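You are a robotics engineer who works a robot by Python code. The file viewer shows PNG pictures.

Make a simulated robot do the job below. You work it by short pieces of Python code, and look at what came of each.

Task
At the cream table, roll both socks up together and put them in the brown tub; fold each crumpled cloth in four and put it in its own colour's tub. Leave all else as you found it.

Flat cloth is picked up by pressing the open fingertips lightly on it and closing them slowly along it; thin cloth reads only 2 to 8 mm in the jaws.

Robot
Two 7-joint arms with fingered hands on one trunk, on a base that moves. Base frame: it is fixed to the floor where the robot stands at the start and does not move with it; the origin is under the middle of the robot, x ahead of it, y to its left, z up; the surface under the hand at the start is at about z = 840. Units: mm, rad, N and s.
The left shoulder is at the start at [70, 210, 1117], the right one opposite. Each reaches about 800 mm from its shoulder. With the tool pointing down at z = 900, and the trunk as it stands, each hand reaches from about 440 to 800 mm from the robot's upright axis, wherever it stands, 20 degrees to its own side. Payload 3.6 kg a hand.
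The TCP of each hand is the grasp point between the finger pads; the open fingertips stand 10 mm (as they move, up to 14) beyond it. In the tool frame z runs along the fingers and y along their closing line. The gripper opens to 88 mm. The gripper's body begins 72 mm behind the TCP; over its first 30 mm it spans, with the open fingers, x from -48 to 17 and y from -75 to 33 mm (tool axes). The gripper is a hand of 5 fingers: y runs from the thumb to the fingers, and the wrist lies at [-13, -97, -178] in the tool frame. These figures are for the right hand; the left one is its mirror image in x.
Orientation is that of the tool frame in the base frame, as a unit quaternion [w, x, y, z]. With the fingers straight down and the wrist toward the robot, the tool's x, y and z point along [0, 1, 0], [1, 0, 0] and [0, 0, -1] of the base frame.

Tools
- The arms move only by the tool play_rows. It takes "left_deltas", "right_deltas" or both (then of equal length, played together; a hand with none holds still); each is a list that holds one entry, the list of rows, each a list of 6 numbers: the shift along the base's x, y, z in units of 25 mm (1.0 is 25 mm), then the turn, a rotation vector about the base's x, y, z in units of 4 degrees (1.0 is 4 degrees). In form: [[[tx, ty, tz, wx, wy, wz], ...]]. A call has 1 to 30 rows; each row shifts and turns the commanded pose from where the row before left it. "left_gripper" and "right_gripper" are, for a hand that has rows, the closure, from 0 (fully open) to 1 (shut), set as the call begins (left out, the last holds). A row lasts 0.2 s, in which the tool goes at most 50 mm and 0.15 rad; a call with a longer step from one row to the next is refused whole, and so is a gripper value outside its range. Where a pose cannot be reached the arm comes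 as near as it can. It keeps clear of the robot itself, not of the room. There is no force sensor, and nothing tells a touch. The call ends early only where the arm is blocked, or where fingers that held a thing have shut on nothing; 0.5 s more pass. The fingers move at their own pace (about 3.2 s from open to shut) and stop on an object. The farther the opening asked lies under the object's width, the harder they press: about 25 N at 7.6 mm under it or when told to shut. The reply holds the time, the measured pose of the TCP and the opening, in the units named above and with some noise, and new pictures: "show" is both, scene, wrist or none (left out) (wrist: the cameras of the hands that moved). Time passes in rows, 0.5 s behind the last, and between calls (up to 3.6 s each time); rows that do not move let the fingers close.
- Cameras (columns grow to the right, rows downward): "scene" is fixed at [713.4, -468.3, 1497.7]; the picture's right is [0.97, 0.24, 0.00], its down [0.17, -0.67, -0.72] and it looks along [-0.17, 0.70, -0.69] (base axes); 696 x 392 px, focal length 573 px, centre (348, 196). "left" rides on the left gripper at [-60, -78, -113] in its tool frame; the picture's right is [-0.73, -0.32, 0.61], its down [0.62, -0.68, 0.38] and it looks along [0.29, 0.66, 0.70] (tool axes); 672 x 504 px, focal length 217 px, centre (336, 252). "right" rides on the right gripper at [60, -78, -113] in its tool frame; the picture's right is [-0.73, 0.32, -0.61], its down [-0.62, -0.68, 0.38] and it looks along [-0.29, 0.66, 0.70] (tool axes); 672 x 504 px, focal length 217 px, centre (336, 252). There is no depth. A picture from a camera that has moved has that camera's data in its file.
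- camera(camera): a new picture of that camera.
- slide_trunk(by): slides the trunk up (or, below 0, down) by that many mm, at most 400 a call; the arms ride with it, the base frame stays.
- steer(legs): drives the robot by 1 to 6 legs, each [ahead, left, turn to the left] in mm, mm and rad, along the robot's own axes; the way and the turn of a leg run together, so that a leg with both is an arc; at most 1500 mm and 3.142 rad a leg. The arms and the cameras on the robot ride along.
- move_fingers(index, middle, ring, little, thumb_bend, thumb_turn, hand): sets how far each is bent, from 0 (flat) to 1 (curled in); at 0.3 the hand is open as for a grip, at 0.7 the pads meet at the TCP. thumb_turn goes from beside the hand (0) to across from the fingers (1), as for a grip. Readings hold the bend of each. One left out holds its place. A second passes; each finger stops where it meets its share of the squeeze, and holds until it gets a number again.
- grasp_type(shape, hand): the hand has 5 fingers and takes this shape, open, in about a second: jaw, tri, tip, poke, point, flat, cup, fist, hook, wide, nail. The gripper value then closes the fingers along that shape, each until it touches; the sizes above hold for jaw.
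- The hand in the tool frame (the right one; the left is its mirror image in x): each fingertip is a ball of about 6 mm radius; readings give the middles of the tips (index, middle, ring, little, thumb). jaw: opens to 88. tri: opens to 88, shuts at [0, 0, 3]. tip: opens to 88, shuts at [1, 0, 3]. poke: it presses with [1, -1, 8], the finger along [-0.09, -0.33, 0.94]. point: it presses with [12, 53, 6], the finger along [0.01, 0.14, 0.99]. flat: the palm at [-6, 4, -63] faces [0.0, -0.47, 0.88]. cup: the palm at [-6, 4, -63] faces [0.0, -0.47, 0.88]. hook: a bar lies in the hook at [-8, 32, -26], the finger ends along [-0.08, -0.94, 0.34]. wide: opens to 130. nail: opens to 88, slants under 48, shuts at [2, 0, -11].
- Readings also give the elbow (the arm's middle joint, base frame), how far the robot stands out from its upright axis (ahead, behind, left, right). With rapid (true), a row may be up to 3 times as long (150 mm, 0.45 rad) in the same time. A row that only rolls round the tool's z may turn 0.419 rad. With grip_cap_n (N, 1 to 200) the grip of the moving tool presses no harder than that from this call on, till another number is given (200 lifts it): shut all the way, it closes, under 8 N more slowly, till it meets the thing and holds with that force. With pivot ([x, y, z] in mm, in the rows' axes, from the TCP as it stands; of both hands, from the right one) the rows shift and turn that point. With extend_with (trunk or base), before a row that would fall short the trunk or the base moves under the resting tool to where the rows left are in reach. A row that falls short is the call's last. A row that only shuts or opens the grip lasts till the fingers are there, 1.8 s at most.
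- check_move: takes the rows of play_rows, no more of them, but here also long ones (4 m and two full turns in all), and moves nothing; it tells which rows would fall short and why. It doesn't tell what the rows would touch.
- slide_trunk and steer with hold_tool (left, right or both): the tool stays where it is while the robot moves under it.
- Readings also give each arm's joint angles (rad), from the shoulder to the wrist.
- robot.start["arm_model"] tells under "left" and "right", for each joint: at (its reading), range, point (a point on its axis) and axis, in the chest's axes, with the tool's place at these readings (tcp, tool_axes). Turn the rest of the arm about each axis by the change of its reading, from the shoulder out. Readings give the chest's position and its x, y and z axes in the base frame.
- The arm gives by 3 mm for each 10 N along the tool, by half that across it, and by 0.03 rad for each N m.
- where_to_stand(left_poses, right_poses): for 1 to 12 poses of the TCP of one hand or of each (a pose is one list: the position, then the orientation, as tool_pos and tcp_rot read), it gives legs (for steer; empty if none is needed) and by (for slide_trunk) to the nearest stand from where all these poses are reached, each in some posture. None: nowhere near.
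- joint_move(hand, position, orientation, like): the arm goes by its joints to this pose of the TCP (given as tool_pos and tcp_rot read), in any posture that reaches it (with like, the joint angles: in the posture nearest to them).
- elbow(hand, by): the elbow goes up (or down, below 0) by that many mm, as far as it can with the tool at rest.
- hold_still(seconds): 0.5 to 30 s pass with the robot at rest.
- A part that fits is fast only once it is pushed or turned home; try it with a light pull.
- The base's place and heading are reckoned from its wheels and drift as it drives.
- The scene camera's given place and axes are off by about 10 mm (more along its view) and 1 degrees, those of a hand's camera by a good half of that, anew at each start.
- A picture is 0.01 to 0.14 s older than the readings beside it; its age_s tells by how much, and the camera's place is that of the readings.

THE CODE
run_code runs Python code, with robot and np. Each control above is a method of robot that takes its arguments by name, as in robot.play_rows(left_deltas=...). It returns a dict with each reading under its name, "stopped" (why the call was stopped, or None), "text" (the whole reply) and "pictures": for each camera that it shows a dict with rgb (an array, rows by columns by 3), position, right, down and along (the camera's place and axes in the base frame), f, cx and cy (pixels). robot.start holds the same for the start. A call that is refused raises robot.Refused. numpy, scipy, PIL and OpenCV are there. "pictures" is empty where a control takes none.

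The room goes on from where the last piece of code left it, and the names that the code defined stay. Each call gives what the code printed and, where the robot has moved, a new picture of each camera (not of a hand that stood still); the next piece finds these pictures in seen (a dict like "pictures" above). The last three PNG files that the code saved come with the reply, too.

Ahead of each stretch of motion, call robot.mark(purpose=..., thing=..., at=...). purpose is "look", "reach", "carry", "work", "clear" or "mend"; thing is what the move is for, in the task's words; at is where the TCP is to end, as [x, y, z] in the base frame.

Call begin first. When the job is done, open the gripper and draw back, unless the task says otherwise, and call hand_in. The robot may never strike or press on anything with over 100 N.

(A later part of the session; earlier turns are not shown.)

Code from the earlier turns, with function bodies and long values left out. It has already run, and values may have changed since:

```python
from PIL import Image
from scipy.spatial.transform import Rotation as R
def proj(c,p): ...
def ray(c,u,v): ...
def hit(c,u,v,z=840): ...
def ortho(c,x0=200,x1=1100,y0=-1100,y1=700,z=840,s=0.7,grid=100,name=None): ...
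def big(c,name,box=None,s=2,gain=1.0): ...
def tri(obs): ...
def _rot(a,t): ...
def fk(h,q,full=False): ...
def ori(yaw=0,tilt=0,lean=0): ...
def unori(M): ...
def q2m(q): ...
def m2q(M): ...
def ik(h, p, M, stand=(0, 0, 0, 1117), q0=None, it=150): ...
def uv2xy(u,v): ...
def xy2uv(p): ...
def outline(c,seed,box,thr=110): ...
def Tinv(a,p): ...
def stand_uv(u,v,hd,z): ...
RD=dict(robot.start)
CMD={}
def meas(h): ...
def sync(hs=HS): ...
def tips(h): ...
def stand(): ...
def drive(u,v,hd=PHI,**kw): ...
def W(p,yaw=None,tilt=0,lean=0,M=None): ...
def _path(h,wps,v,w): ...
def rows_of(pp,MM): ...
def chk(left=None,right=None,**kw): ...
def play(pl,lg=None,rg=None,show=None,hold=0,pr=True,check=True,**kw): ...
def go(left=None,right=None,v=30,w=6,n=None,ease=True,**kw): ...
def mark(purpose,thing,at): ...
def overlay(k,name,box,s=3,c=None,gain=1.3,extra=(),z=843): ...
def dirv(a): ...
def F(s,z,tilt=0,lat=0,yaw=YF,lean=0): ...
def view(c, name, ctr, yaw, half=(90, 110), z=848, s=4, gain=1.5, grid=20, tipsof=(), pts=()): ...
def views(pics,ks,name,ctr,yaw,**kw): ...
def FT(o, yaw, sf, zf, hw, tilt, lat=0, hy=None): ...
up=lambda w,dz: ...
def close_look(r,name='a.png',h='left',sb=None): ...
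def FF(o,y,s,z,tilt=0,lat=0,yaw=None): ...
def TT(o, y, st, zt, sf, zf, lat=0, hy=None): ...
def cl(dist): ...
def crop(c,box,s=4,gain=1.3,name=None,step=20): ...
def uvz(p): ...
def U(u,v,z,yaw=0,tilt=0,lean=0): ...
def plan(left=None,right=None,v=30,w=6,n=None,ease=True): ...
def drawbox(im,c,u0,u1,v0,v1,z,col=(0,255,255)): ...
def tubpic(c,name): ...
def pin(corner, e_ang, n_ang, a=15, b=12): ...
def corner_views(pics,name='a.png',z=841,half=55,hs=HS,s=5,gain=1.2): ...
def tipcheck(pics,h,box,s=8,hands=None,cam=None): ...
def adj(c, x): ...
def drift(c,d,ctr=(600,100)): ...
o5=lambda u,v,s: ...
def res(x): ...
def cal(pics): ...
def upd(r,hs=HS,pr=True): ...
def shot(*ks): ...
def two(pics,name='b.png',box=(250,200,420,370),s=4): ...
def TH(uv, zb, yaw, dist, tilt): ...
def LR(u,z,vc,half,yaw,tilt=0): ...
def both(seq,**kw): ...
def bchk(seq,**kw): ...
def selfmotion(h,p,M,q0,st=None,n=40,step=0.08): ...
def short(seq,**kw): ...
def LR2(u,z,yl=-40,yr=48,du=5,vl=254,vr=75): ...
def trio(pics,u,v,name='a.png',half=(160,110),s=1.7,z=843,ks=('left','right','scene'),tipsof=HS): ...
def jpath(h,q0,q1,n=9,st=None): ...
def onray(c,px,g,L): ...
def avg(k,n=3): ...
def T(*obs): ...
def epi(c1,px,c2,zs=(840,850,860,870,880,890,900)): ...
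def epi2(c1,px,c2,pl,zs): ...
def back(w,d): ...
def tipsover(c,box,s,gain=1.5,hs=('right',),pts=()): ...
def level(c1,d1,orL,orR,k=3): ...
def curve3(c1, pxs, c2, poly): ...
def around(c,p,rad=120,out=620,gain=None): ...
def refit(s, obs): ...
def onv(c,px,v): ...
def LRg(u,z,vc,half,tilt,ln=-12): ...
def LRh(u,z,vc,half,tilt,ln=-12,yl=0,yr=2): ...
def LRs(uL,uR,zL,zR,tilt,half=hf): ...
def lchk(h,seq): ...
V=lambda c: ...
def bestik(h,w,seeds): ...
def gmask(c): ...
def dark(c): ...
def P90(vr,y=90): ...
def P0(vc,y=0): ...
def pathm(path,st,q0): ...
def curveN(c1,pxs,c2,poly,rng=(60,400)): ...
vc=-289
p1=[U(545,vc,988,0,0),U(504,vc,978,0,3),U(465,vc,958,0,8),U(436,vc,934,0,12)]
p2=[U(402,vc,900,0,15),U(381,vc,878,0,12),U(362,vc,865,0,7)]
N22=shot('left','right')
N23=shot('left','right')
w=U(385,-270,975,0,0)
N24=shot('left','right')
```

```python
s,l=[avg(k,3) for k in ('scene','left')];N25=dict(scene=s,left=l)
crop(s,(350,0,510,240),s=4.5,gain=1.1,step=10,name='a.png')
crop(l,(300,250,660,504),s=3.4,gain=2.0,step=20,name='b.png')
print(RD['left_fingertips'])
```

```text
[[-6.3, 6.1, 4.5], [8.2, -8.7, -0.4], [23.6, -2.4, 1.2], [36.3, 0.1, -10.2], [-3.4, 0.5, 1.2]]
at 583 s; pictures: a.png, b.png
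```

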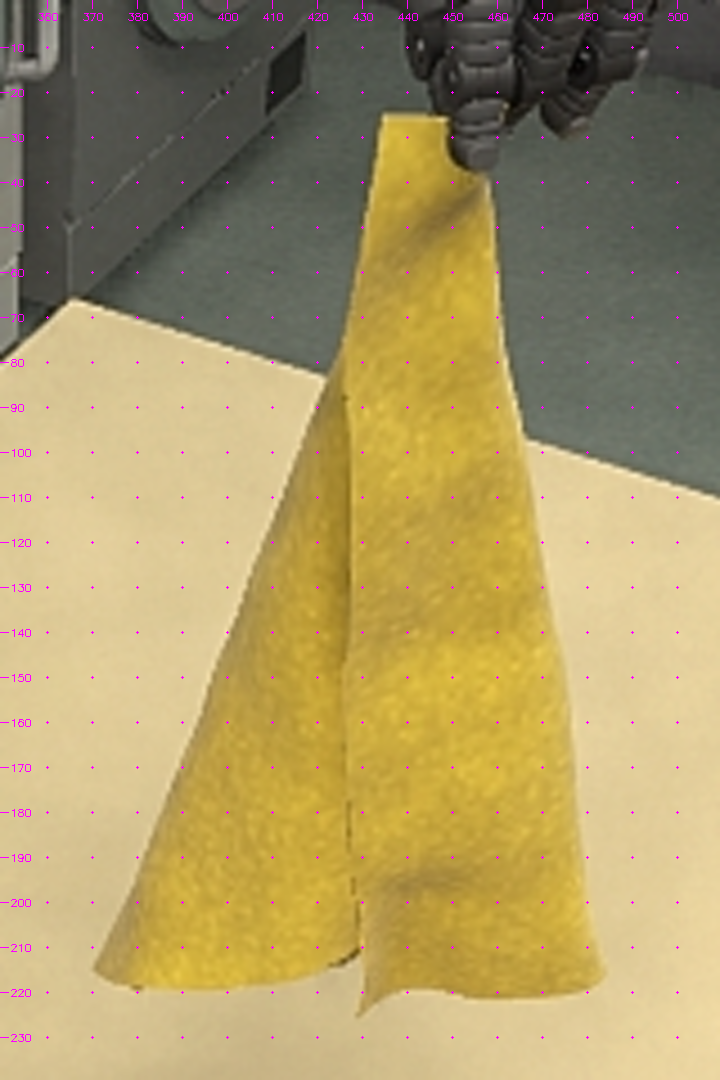

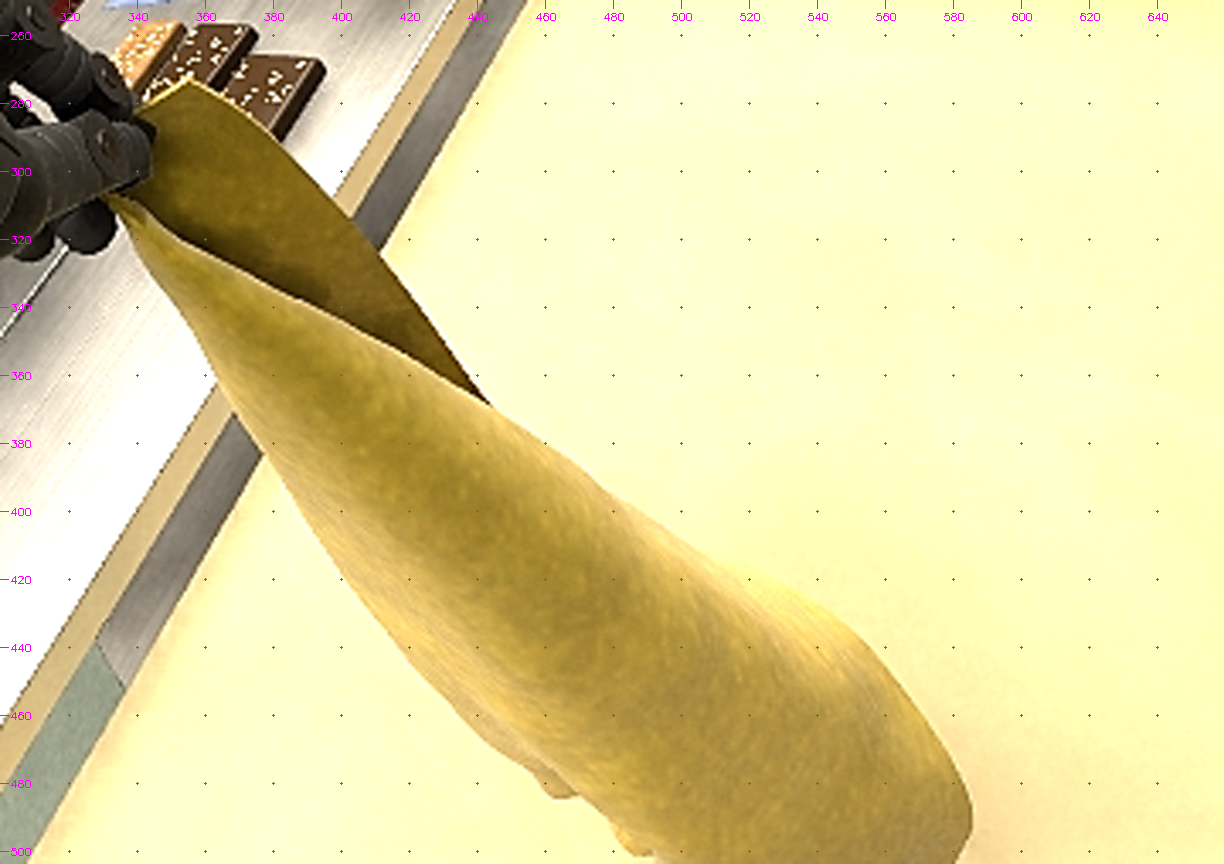

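```python
k0=T((s,434.5,25),(l,355,272));print('pinch',uvz(CMD['left'][0]))
for z in (955,965,975,985):
    p=hit(s,429,225,z);print(z,uvz(p),np.linalg.norm(p-k0).round(),[uvz(hit(s,*px,z)).tolist() for px in [(440,219),(460,221),(484,216)]])
qL,qR=RD['left_joint angles'],RD['right_joint angles'];print(np.round(qL,2))
for yl in (15,30,45):
    q,e,m,j,el=bestik('left',U(670,240,1235,yl,28,-8),[qL]);print(yl,round(e,1),round(m,2),j)
```

```text
[ 617.  251. 1230.] [[0.4, -0.3], [0.7, 0.0]]
pinch [ 632.  270. 1225.]
955 [639. 255. 955.] 276.0 [[647.0, 272.0, 955.0], [670.0, 282.0, 955.0], [694.0, 307.0, 955.0]]
965 [642. 246. 965.] 266.0 [[650.0, 263.0, 965.0], [673.0, 273.0, 965.0], [696.0, 297.0, 965.0]]
975 [645. 237. 975.] 257.0 [[653.0, 254.0, 975.0], [676.0, 263.0, 975.0], [698.0, 287.0, 975.0]]
985 [649. 228. 985.] 248.0 [[656.0, 244.0, 985.0], [678.0, 254.0, 985.0], [700.0, 277.0, 985.0]]
[ 2.44  0.86 -1.97  1.81  1.88 -0.65  0.39]
15 0.0 0.22 6
30 0.0 0.15 6
45 0.0 0.06 6
at 583 s; pictures: none, as the robot has not moved
```

```python
lw=U(640,240,1240,10,26,-5);gg=U(664,240,995,-5,0,66);gw=back(gg,125)
Rs=[U(520,-130,1000,0,0,30),gw]
chk(left=[lw],right=Rs)
later=[gg,U(620,120,1060,0,10,30),U(560,70,1130,8,15,0),U(560,70,1098,8,12,0),U(790,70,945,8,12,0),U(630,70,862,8,12,0),U(640,80,940,30,0,0),U(670,190,900,90,0,0),U(670,190,848,90,0,0),U(670,190,990,90,0,0)]
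lchk('right',Rs+later)
```

```text
18 rows: every row is in reach
left fingertips at the last pose, as now bent (base frame): [[690.0, 41.0, 1239.0], [675.0, 57.0, 1235.0], [684.0, 71.0, 1236.0], [683.0, 85.0, 1246.0], [683.0, 45.0, 1239.0]]
right fingertips at the last pose, as now bent (base frame): [[686.0, -68.0, 1050.0], [683.0, -74.0, 1037.0], [681.0, -81.0, 1025.0], [677.0, -96.0, 1017.0], [643.0, -55.0, 1045.0]]
['every row is in reach']
at 583 s; pictures: scene
```

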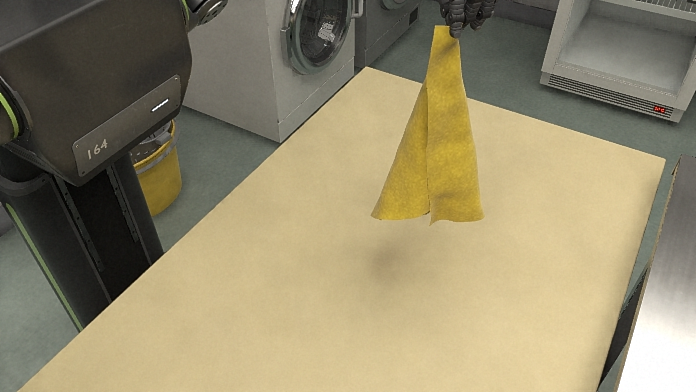

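```python
mark('reach','yellow cloth',gw[0])
r=go(left=[lw],right=Rs,hold=6,rg=cl(40))
print(np.round(RD['right_joint angles'],2),RD['left_fingertips'])
N26=shot('scene','left','right')
pc=U(650,240,1010)[0]
Image.fromarray(np.hstack([around(N26[k],pc,130,560,gain=gn) for k,gn in (('scene',1.15),('left',2.0),('right',1.4))])).save('a.png')
```

```text
t=587.4 left p=[ 682.6   48.8 1239.5] err=[ 0.7  2.2 -0.5] ori=[-6.8 26.2 -4.8] w=0.0 tipz=[1233.  1230.5 1229.6 1240.  1235.9]
t=587.4 right p=[ 664.1  -64.7 1046.3] err=[1.3 1.8 0.5] ori=[-21.7  -0.2  65.7] w=26.1 tipz=[1042.7 1031.  1019.2 1011.9 1040.1]
[ 1.4   0.92 -1.38  1.99  0.93 -0.5   1.9 ] [[-5.8, 8.4, 5.2], [7.9, -7.6, -1.1], [23.6, -2.4, 1.2], [36.3, 0.1, -10.2], [-2.7, 3.3, -0.8]]
at 588 s; pictures: scene, right, left, a.png
```

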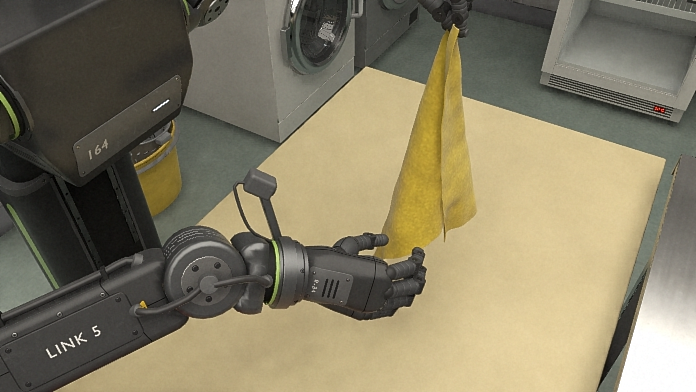

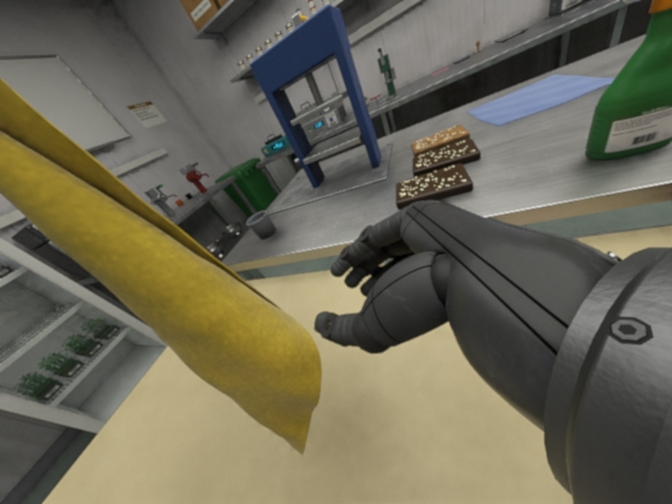

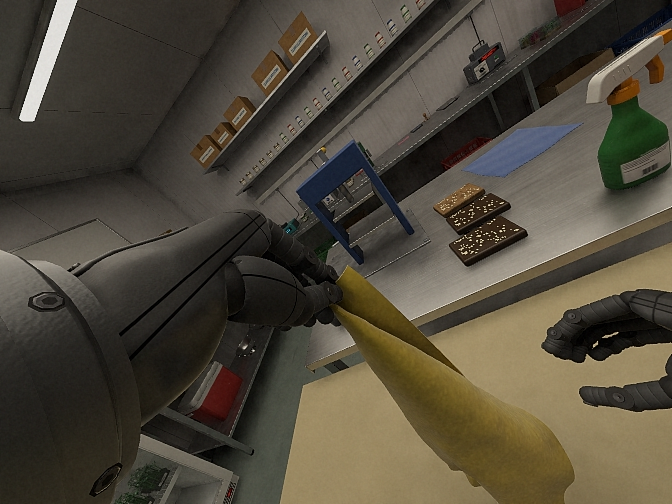

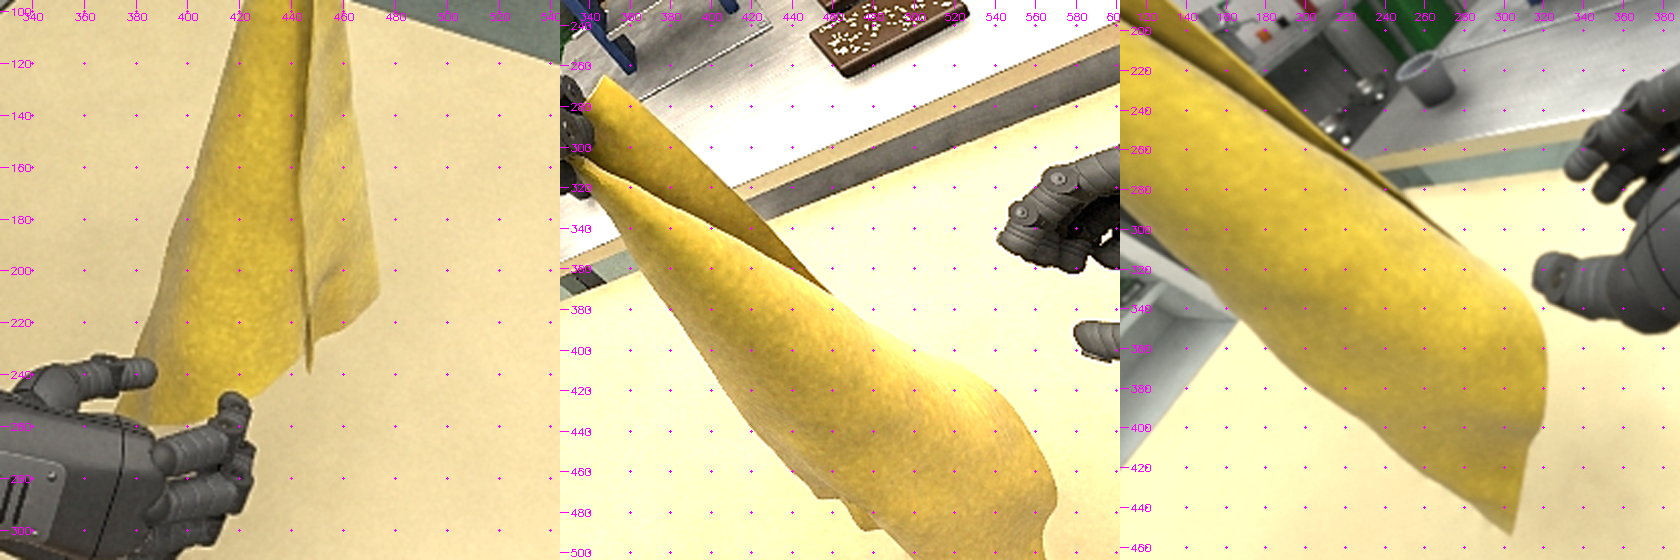

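```python
s25=N25['scene']
s,l,rr=[avg(k,3) for k in ('scene','left','right')];N26=dict(scene=s,left=l,right=rr)
Image.fromarray(np.hstack([crop(s,(365,150,485,270),s=6.5,gain=1.1,step=10),crop(rr,(170,215,340,470),s=780/255,gain=1.4,step=20)[:780]])).save('a.png')
def moved(c,p0,p1,dyaw):
    Rz=R.from_euler('z',dyaw,degrees=True).as_matrix();c=dict(c)
    c['position']=Rz@(np.array(c['position'])-p0)+p1
    for k in ('right','down','along'): c[k]=Rz@np.array(c[k])
    return c
sv=moved(s25,U(632,270,1225)[0],meas('left')[0] if callable(globals().get('meas')) else CMD['left'][0],44.5)
k2=T((sv,429,225),(s,447,241));print(proj(rr,k2)[0],proj(l,k2)[0])
T((sv,371,215),(s,374,255));k1=T((s,373,256),(rr,303,455))
print(curveN(rr,[(100,165),(160,213),(200,246),(240,276),(265,296)],s,[(449,60),(446,120),(444,160),(445,190),(447,220),(447,241)],rng=(100,400)))
```

```text
[673. 225. 982.] [[-2.5, 4.6], [-0.5, -5.4]]
[284.87105338 320.57532452] [477.53751582 402.9918847 ]
[603. 175. 953.] [[0.4, -0.7], [0.1, 0.9]]
[579. 215. 895.] [[-1.0, 1.2], [-1.7, -1.5]]
[([654.0, 217.0, 1166.0], 0.2), ([657.0, 215.0, 1133.0], 0.1), ([660.0, 215.0, 1102.0], 0.1), ([666.0, 215.0, 1063.0], 0.1), ([671.0, 217.0, 1028.0], 0.1)]
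at 592 s; pictures: a.png
```

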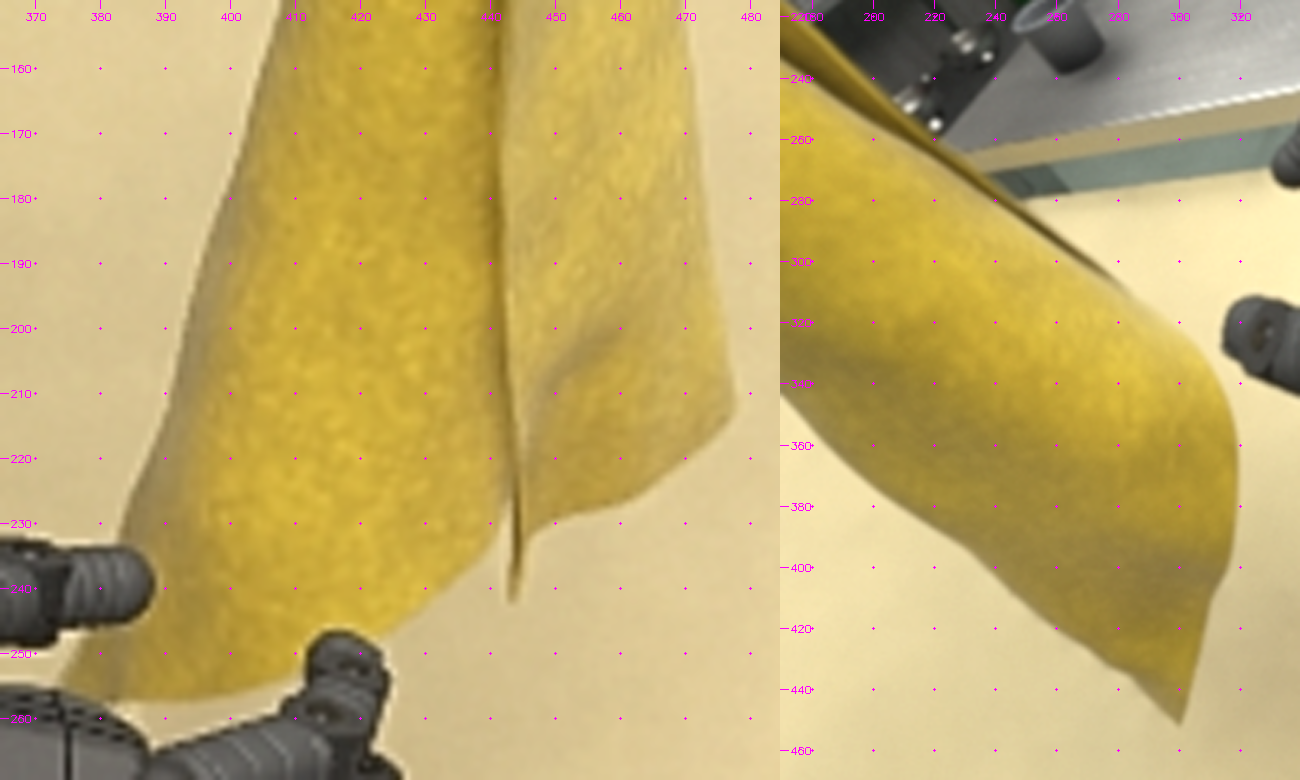

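```python
E=curveN(rr,[(160,213),(200,246),(240,276),(262,292),(278,305)],s,[(446,60),(443,120),(441.5,160),(441.5,190),(443.5,220),(443.5,242)],rng=(100,400));print(E)
print([uvz(onv(s,(443.5,242),vv)).tolist() for vv in (210,215,220,225)])
g=U(675,234,1002,12,0,66);pre=back(g,58)
chk(right=[pre])
```

```text
[([655.0, 212.0, 1133.0], 0.1), ([658.0, 212.0, 1103.0], 0.2), ([663.0, 211.0, 1065.0], 0.2), ([668.0, 211.0, 1038.0], 0.2), ([672.0, 212.0, 1013.0], 0.1)]
[[676.0, 210.0, 987.0], [674.0, 215.0, 981.0], [673.0, 220.0, 976.0], [671.0, 225.0, 970.0]]
5 rows: every row is in reach
right fingertips at the last pose, as now bent (base frame): [[730.0, -16.0, 1029.0], [730.0, -22.0, 1016.0], [729.0, -31.0, 1005.0], [730.0, -46.0, 997.0], [690.0, -17.0, 1025.0]]
at 593 s; pictures: scene
```

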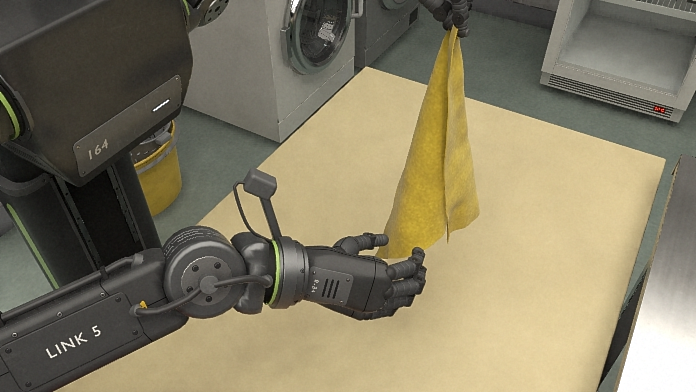

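```python
g=U(676,231,1003,14,0,66);pre=back(g,56)
mark('reach','yellow cloth',g[0])
r=go(right=[pre],v=18,rg=cl(36),hold=3)
s,l,rr=[avg(k,2) for k in ('scene','left','right')];N27=dict(scene=s,left=l,right=rr)
Image.fromarray(np.hstack([crop(s,(385,160,505,280),s=6.5,gain=1.1,step=10),tipsover(rr,(220,220,380,380),780/160,gain=1.4,pts=[g[0]])[:780]])).save('a.png')
print(RD['left_fingertips'])
```

```text
t=594.4 right p=[ 712.9  -21.7 1026.3] err=[1.4 1.8 0.5] ori=[-2.7 -0.  66. ] w=25.0 tipz=[1023.5 1010.5  999.2  991.3 1019.7]
[[-7.2, 9.3, 4.9], [8.5, -6.8, 0.6], [23.6, -2.4, 1.2], [36.3, 0.1, -10.2], [-2.9, 4.1, 0.1]]
at 594 s; pictures: scene, right, a.png
```

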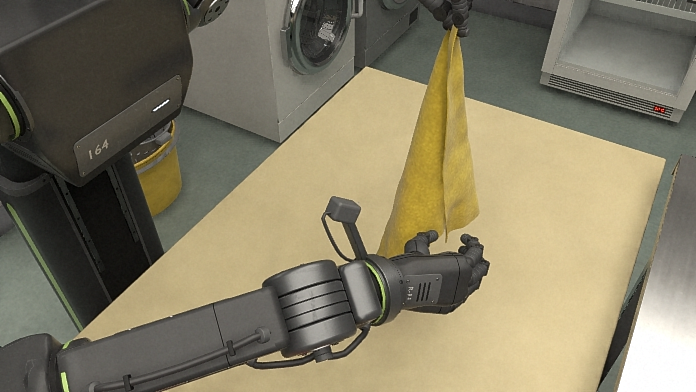

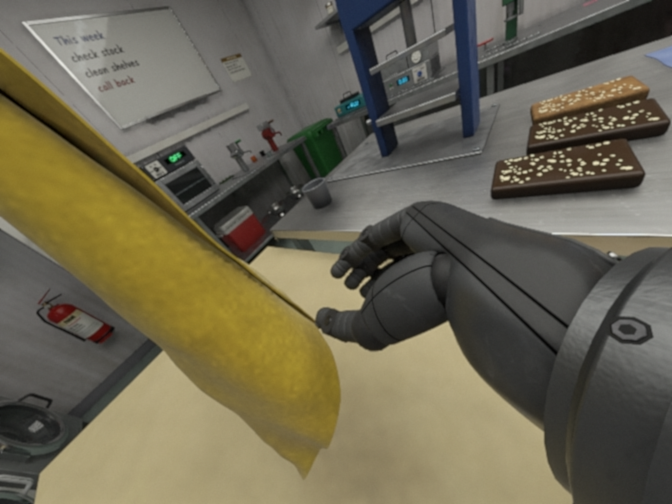

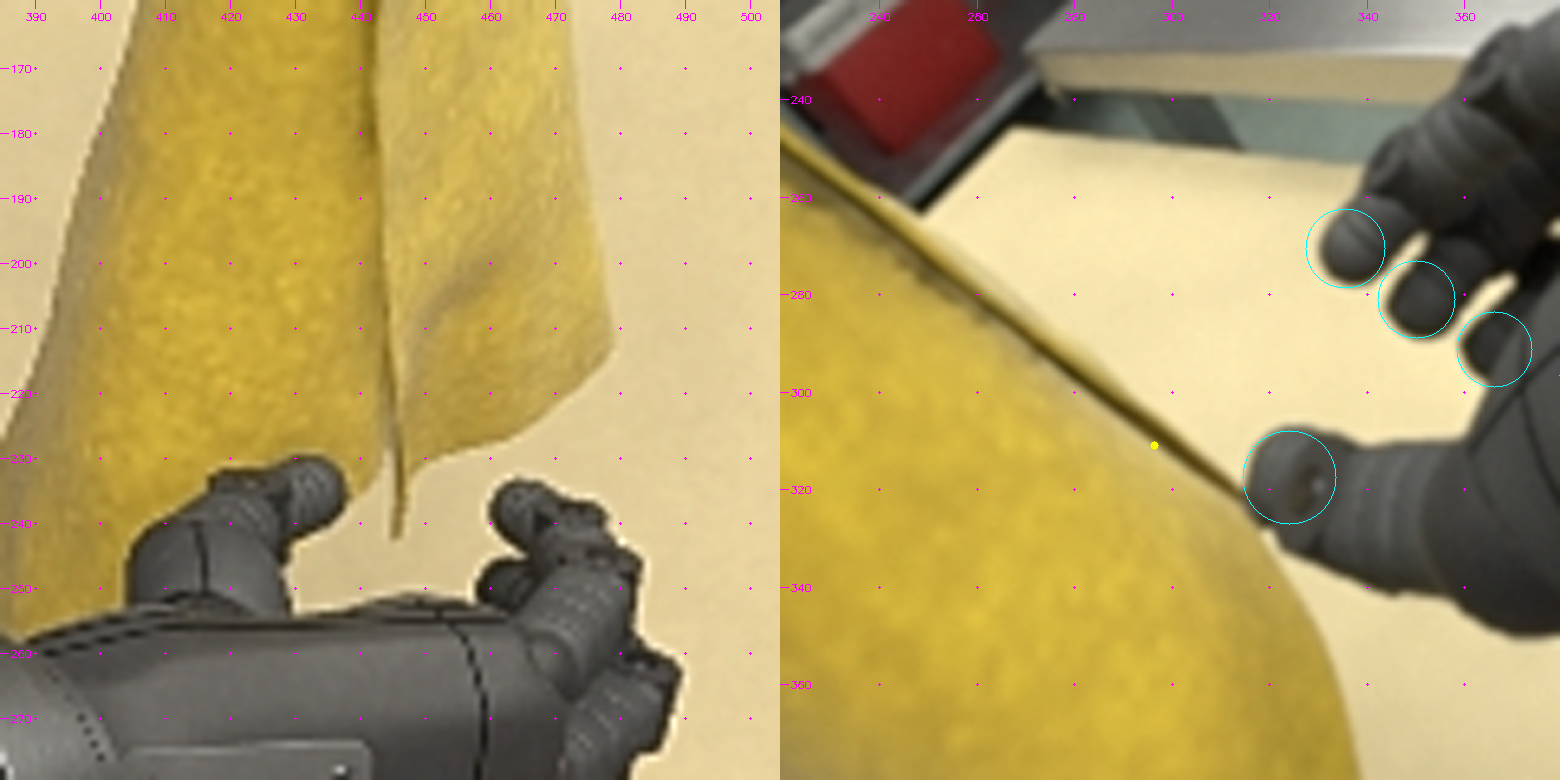

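```python
print(curveN(rr,[(240,262),(270,286),(296,306),(314,321)],s,[(442,120),(442,160),(443,190),(445,220),(445.7,242)],rng=(80,400)))
for p in tips('right')[[0,4]]: print(proj(s,p)[0].round(1))
print(proj(s,g[0])[0].round(1),[ (proj(s,p)[0].round()).tolist() for p in g[0]+np.array(RD['right_fingertips'])@g[1].T])
```

```text
[([664.0, 209.0, 1077.0], 0.1), ([668.0, 211.0, 1051.0], 0.2), ([672.0, 212.0, 1023.0], 0.1), ([676.0, 213.0, 997.0], 0.1)]
[466.1 236.6]
[432.4 234.1]
[452.6 221.8] [[469.0, 220.0], [467.0, 231.0], [464.0, 243.0], [462.0, 256.0], [437.0, 218.0]]
at 594 s; pictures: none, as the robot has not moved
```

```python
g=U(674,230,1003,14,0,66)
r=go(right=[g],v=14,hold=2)
N28=shot('scene','right');s,rr=N28['scene'],N28['right']
Image.fromarray(np.hstack([crop(s,(385,160,505,280),s=6.5,gain=1.1,step=10),tipsover(rr,(260,220,420,380),780/160,gain=1.6,pts=[g[0]])[:780]])).save('a.png')
```

```text
t=596.1 right p=[ 712.6   29.1 1002.9] err=[ 1.   1.9 -0.1] ori=[-2.7 -0.  66. ] w=25.0 tipz=[1000.1  987.1  975.8  967.9  996.3]
at 596 s; pictures: scene, right, a.png
```

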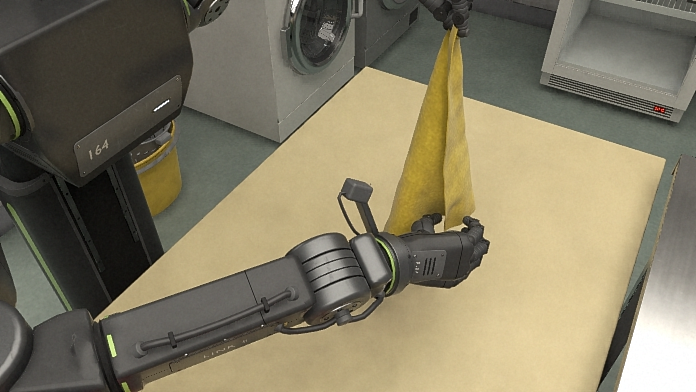

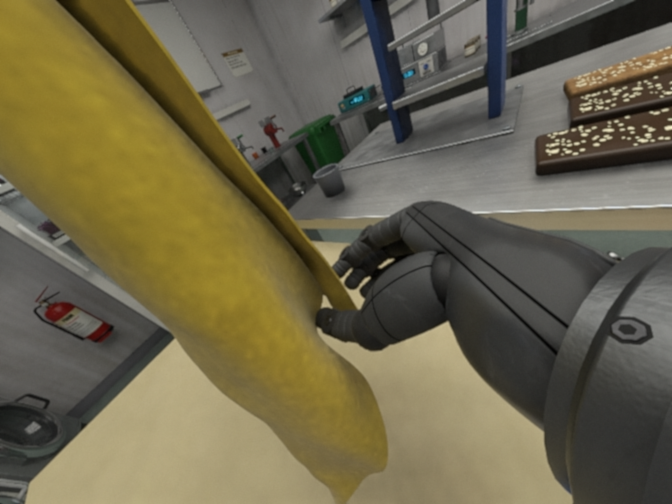

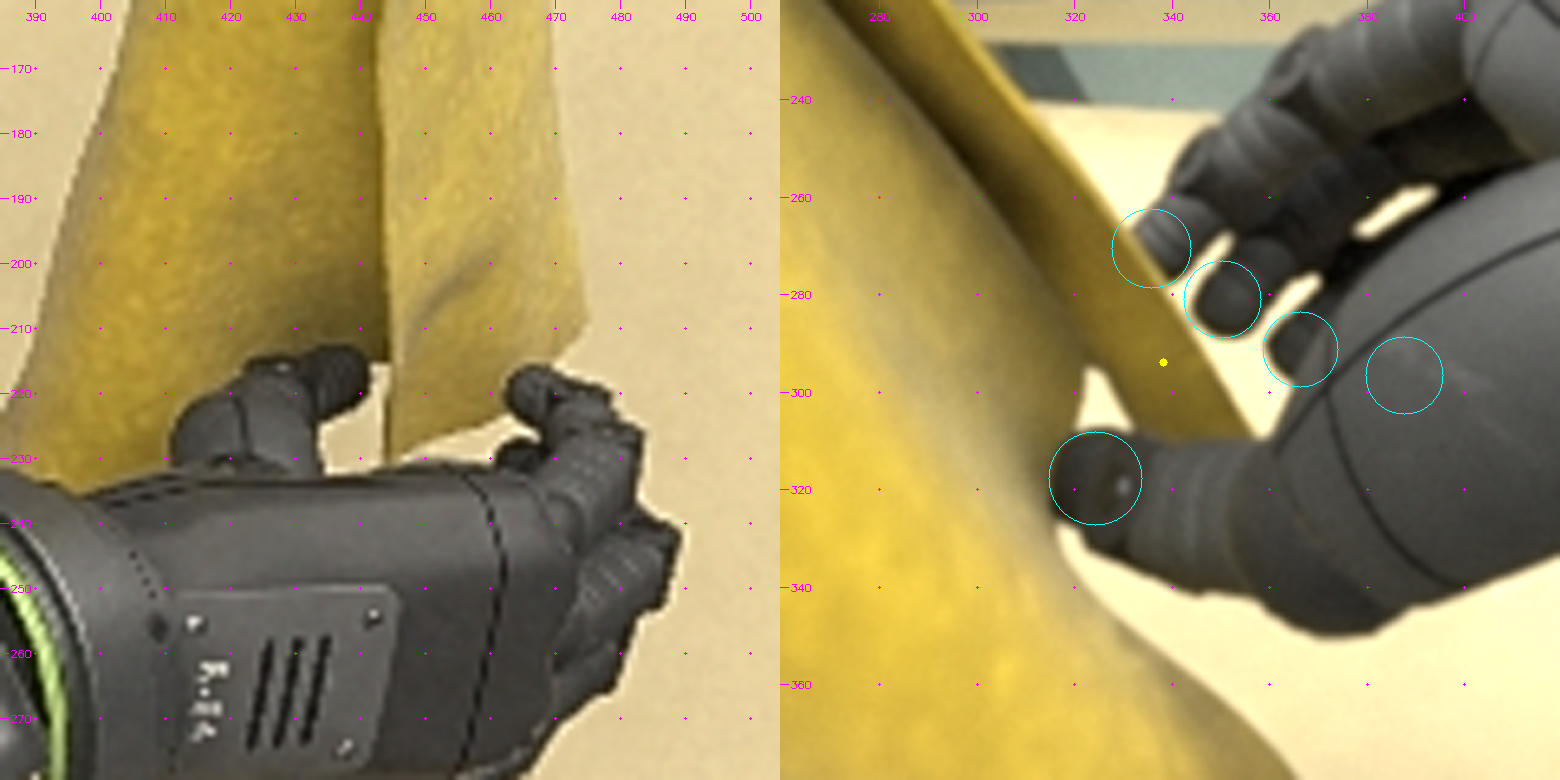

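```python
print('lower',curveN(rr,[(324,296),(328,302),(332,308)],s,[(444,240),(445,231),(448,228.5),(455,225),(462,223),(474,210)],rng=(80,300)))
print('edge',curveN(rr,[(310,231),(330,262),(345,287),(357,308)],s,[(442,160),(443,190),(444.5,215),(444,240)],rng=(80,300)))
print(uvz(tips('right')[0]),uvz(tips('right')[4]))
```

```text
lower [([681.0, 262.0, 980.0], 0.1), ([678.0, 257.0, 978.0], 0.1), ([674.0, 248.0, 980.0], 0.0)]
edge [([666.0, 209.0, 1063.0], 0.1), ([669.0, 212.0, 1041.0], 0.2), ([671.0, 215.0, 1018.0], 0.1), ([672.0, 217.0, 995.0], 0.2)]
[ 690.  242. 1006.] [ 656.  229. 1002.]
at 596 s; pictures: none, as the robot has not moved
```

```python
r=go(right=[g],n=1,hold=5,rg=1,grip_cap_n=25)
print(RD['right_fingertips'],RD['left_fingertips'],np.linalg.norm(CMD['left'][0]-CMD['right'][0]))
N29=shot('scene','right','left');s,rr=N29['scene'],N29['right']
Image.fromarray(np.hstack([crop(s,(385,160,505,280),s=6.5,gain=1.1,step=10),crop(rr,(260,220,420,380),780/160,gain=1.6)[:780]])).save('a.png')
seq=level((560,185,1130),228,(-8,15,0),(8,15,0))
for a,b in seq: print(uvz(a[0]),uvz(b[0]))
print(short(seq,v=22,w=5))
```

```text
t=600.0 right p=[ 712.8   29.  1003.3] err=[1.2 1.8 0.3] ori=[-2.7 -0.  66. ] w=0.0 tipz=[1000.9  985.9  975.2  968.6  995.3]
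[[5.8, 3.6, 4.1], [-10.3, 1.6, 4.8], [-23.9, -0.8, 0.6], [-35.8, 1.1, -9.9], [-0.3, -5.1, 4.3]] [[-7.2, 9.3, 4.9], [8.5, -6.8, 0.6], [23.6, -2.4, 1.2], [36.3, 0.1, -10.2], [-2.9, 4.1, 0.1]] 239.6351393264352
[ 610.  273. 1225.] [ 639.  163. 1024.]
[ 585.  303. 1176.] [ 599.  100. 1078.]
[ 560.  299. 1130.] [ 560.   71. 1130.]
(16, ['every row is in reach'])
at 600 s; pictures: scene, right, a.png
```

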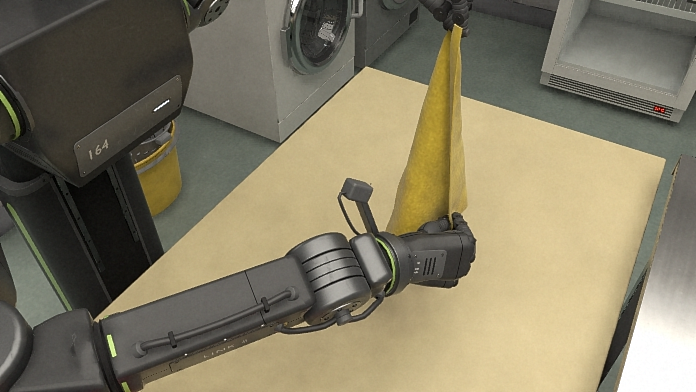

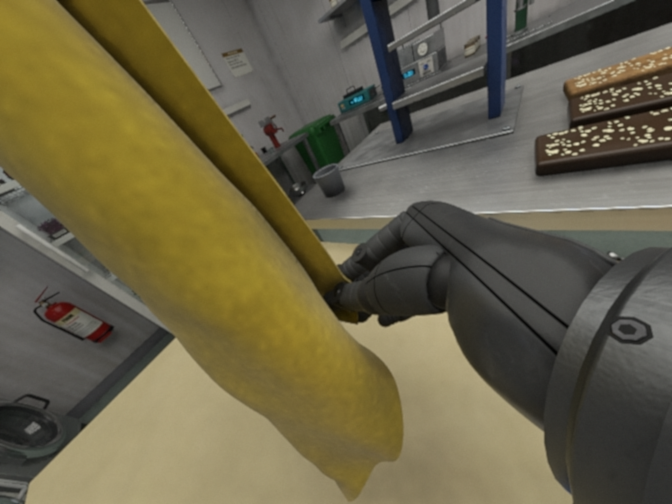

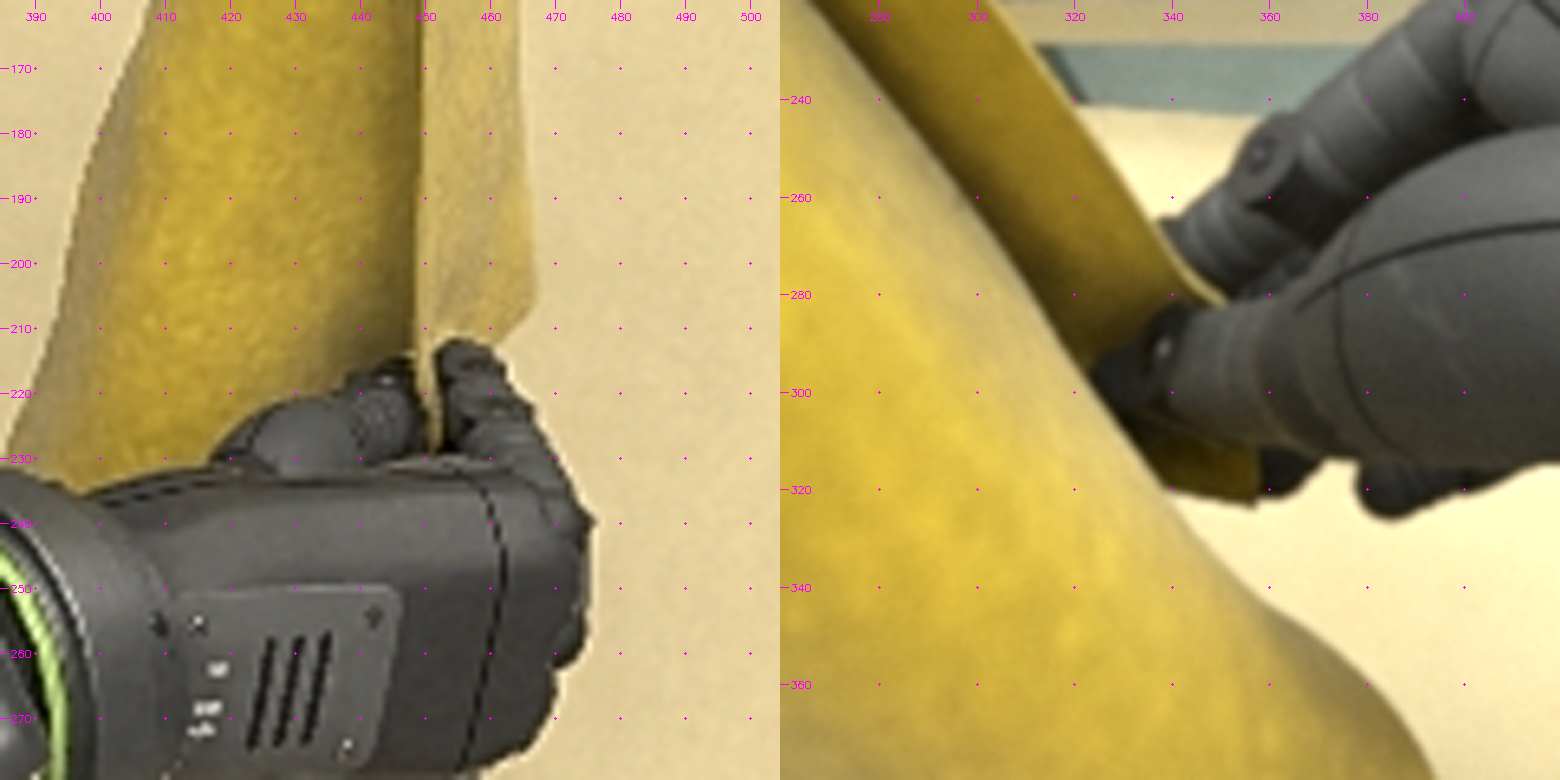

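```python
seq=level((560,185,1130),229,(-4,15,-14),(6,15,0))
print(short(seq,v=20,w=5))
mark('work','yellow cloth',seq[-1][1][0])
r=both(seq,v=20,w=5,hold=5)
N30=shot('scene','left','right')
pc=U(560,185,1020)[0]
Image.fromarray(np.hstack([around(N30[k],pc,170,560,gain=gn) for k,gn in (('scene',1.15),('left',2.0),('right',1.5))])).save('a.png')
print(np.round(RD['right_joint angles'],2),np.round(RD['left_joint angles'],2),RD['left_fingertips'])
```

```text
(16, ['every row is in reach'])
t=605.2 left p=[ 622.5  128.5 1129.9] err=[ 0.2  2.  -0.1] ori=[-20.5  14.9 -14. ] w=0.0 tipz=[1123.4 1119.6 1116.6 1125.  1125.5]
t=605.2 right p=[ 556.9  -91.  1130.1] err=[0.2 1.9 0.1] ori=[-10.6  15.   -0.2] w=0.0 tipz=[1121.1 1118.8 1123.4 1134.  1119.5]
[ 2.41  0.76 -1.88  2.24  1.32 -1.26  1.45] [ 2.5   1.   -2.03  2.28  1.35 -0.98  1.39] [[-7.2, 9.3, 4.9], [8.5, -6.8, 0.6], [23.6, -2.4, 1.2], [36.3, 0.1, -10.2], [-2.9, 4.1, 0.1]]
at 605 s; pictures: scene, right, left, a.png
```

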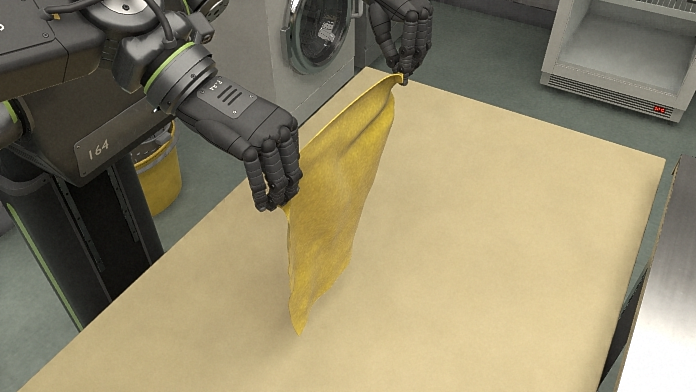

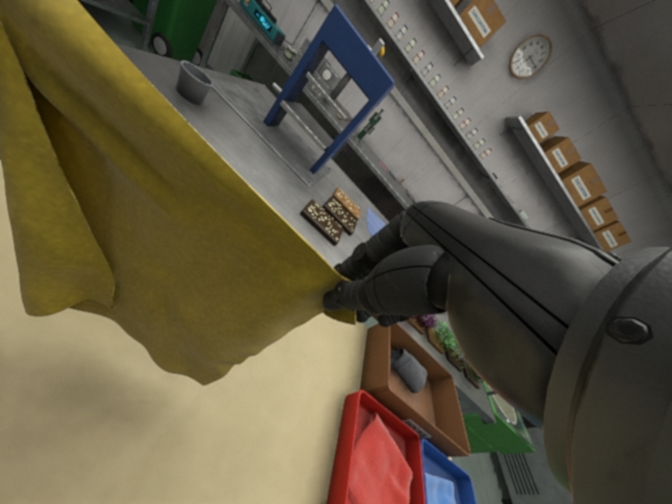

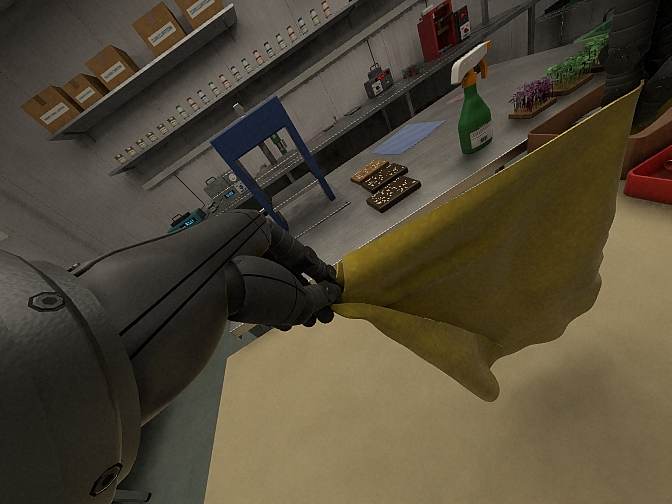

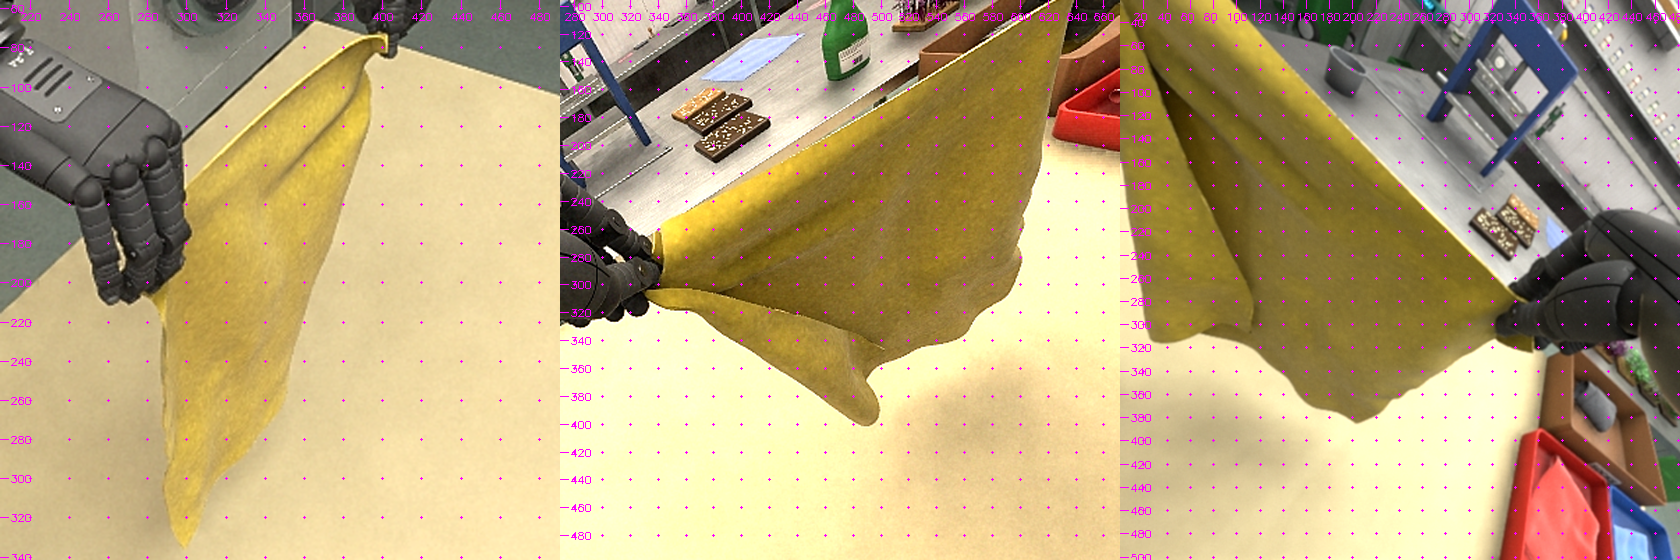

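```python
lw=U(560,300,1130,-22,8,-62)
chk(left=[lw],w=6)
r=go(left=[lw],w=6,hold=6)
N31=shot('scene','left','right')
Image.fromarray(np.hstack([around(N31[k],pc,170,560,gain=gn) for k,gn in (('scene',1.15),('left',2.0),('right',1.5))])).save('a.png')
print(np.round(RD['left_joint angles'],2),RD['left_fingertips'])
```

```text
11 rows: every row is in reach
left fingertips at the last pose, as now bent (base frame): [[624.0, 118.0, 1135.0], [621.0, 136.0, 1121.0], [629.0, 136.0, 1109.0], [642.0, 147.0, 1103.0], [625.0, 126.0, 1133.0]]
t=608.8 left p=[ 623.1  129.4 1130. ] err=[0.6 2.4 0. ] ori=[-38.5   7.8 -62.1] w=0.0 tipz=[1129.3 1115.4 1102.5 1097.  1126.4]
[ 1.89  1.24 -1.72  1.96  2.62 -0.64  0.21] [[-7.2, 9.3, 4.9], [8.5, -6.8, 0.6], [23.6, -2.4, 1.2], [36.3, 0.1, -10.2], [-2.2, 4.3, 0.2]]
at 609 s; pictures: scene, left, a.png
```

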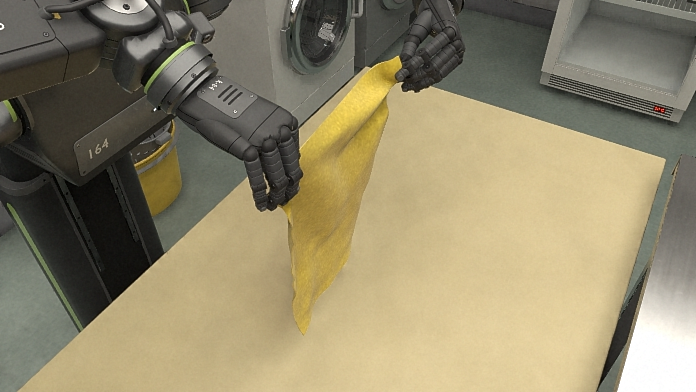

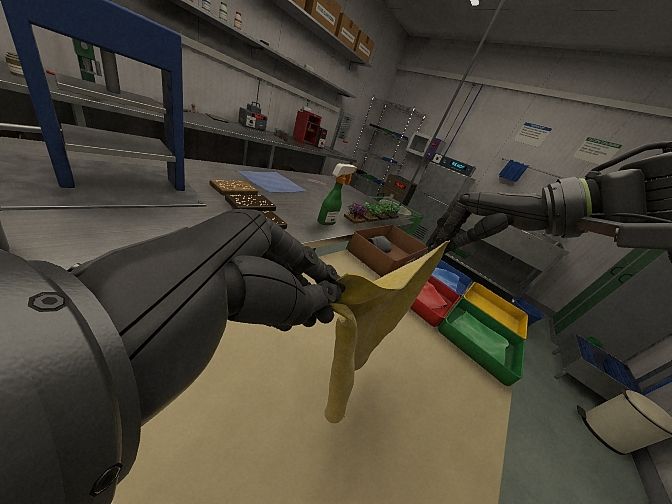

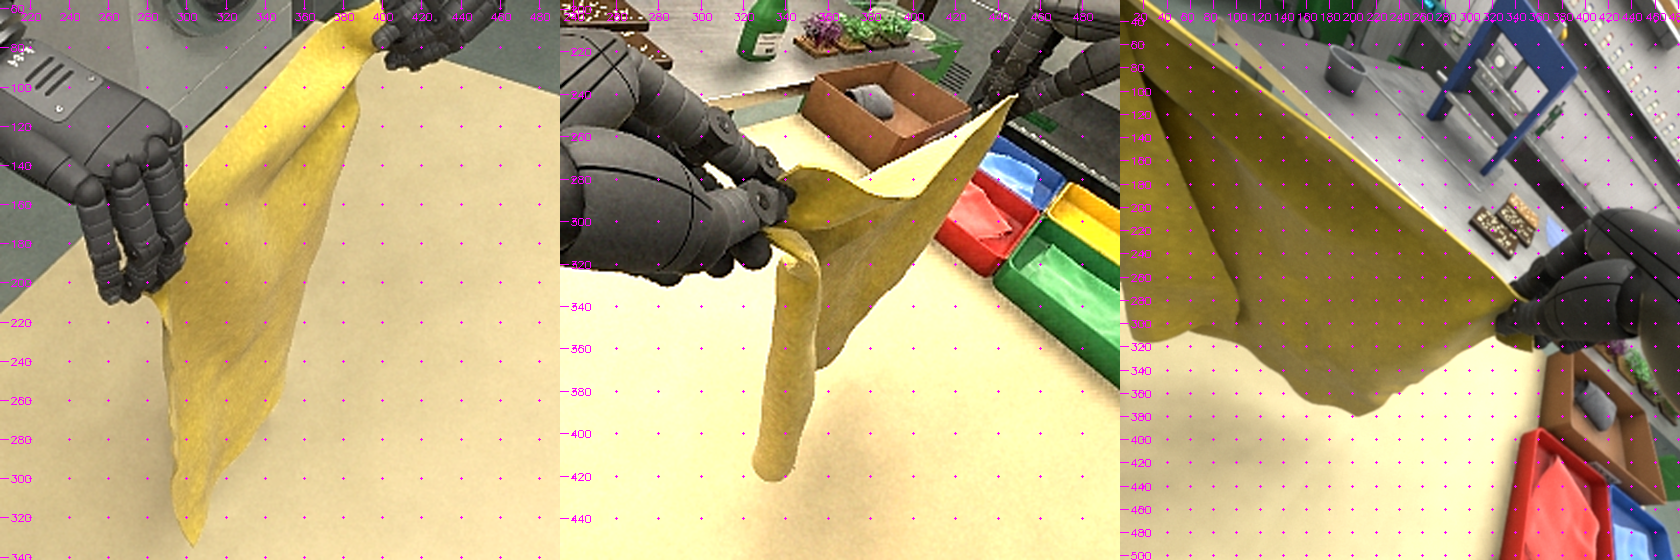

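```python
s,l,rr=[avg(k,3) for k in ('scene','left','right')];N31=dict(scene=s,left=l,right=rr)
Image.fromarray(np.hstack([crop(l,(300,260,420,430),s=5,gain=2.4,step=10),crop(rr,(0,0,200,340),s=2.5,gain=2.0,step=20)])).save('a.png')
Image.fromarray(np.hstack([crop(N30['left'],(320,250,530,410),s=4.5,gain=2.6,step=20),crop(s,(330,40,430,200),s=4.5,gain=1.2,step=10)])).save('b.png')
l30,r30=N30['left'],N30['right']
T((l30,503,348),(r30,113,305));T((l30,490,400),(r30,25,313));T((N30['scene'],300,336),(r30,205,384));T((l,333,421),(rr,10,313))
```

```text
[548. 190. 945.] [[-1.3, -1.6], [-2.1, 1.4]]
[521. 232. 913.] [[0.5, 0.7], [1.1, -0.6]]
[561.  67. 884.] [[-1.3, 0.4], [-0.1, -1.5]]
[518. 239. 911.] [[0.6, 1.4], [3.1, -1.3]]
at 609 s; pictures: a.png, b.png
```

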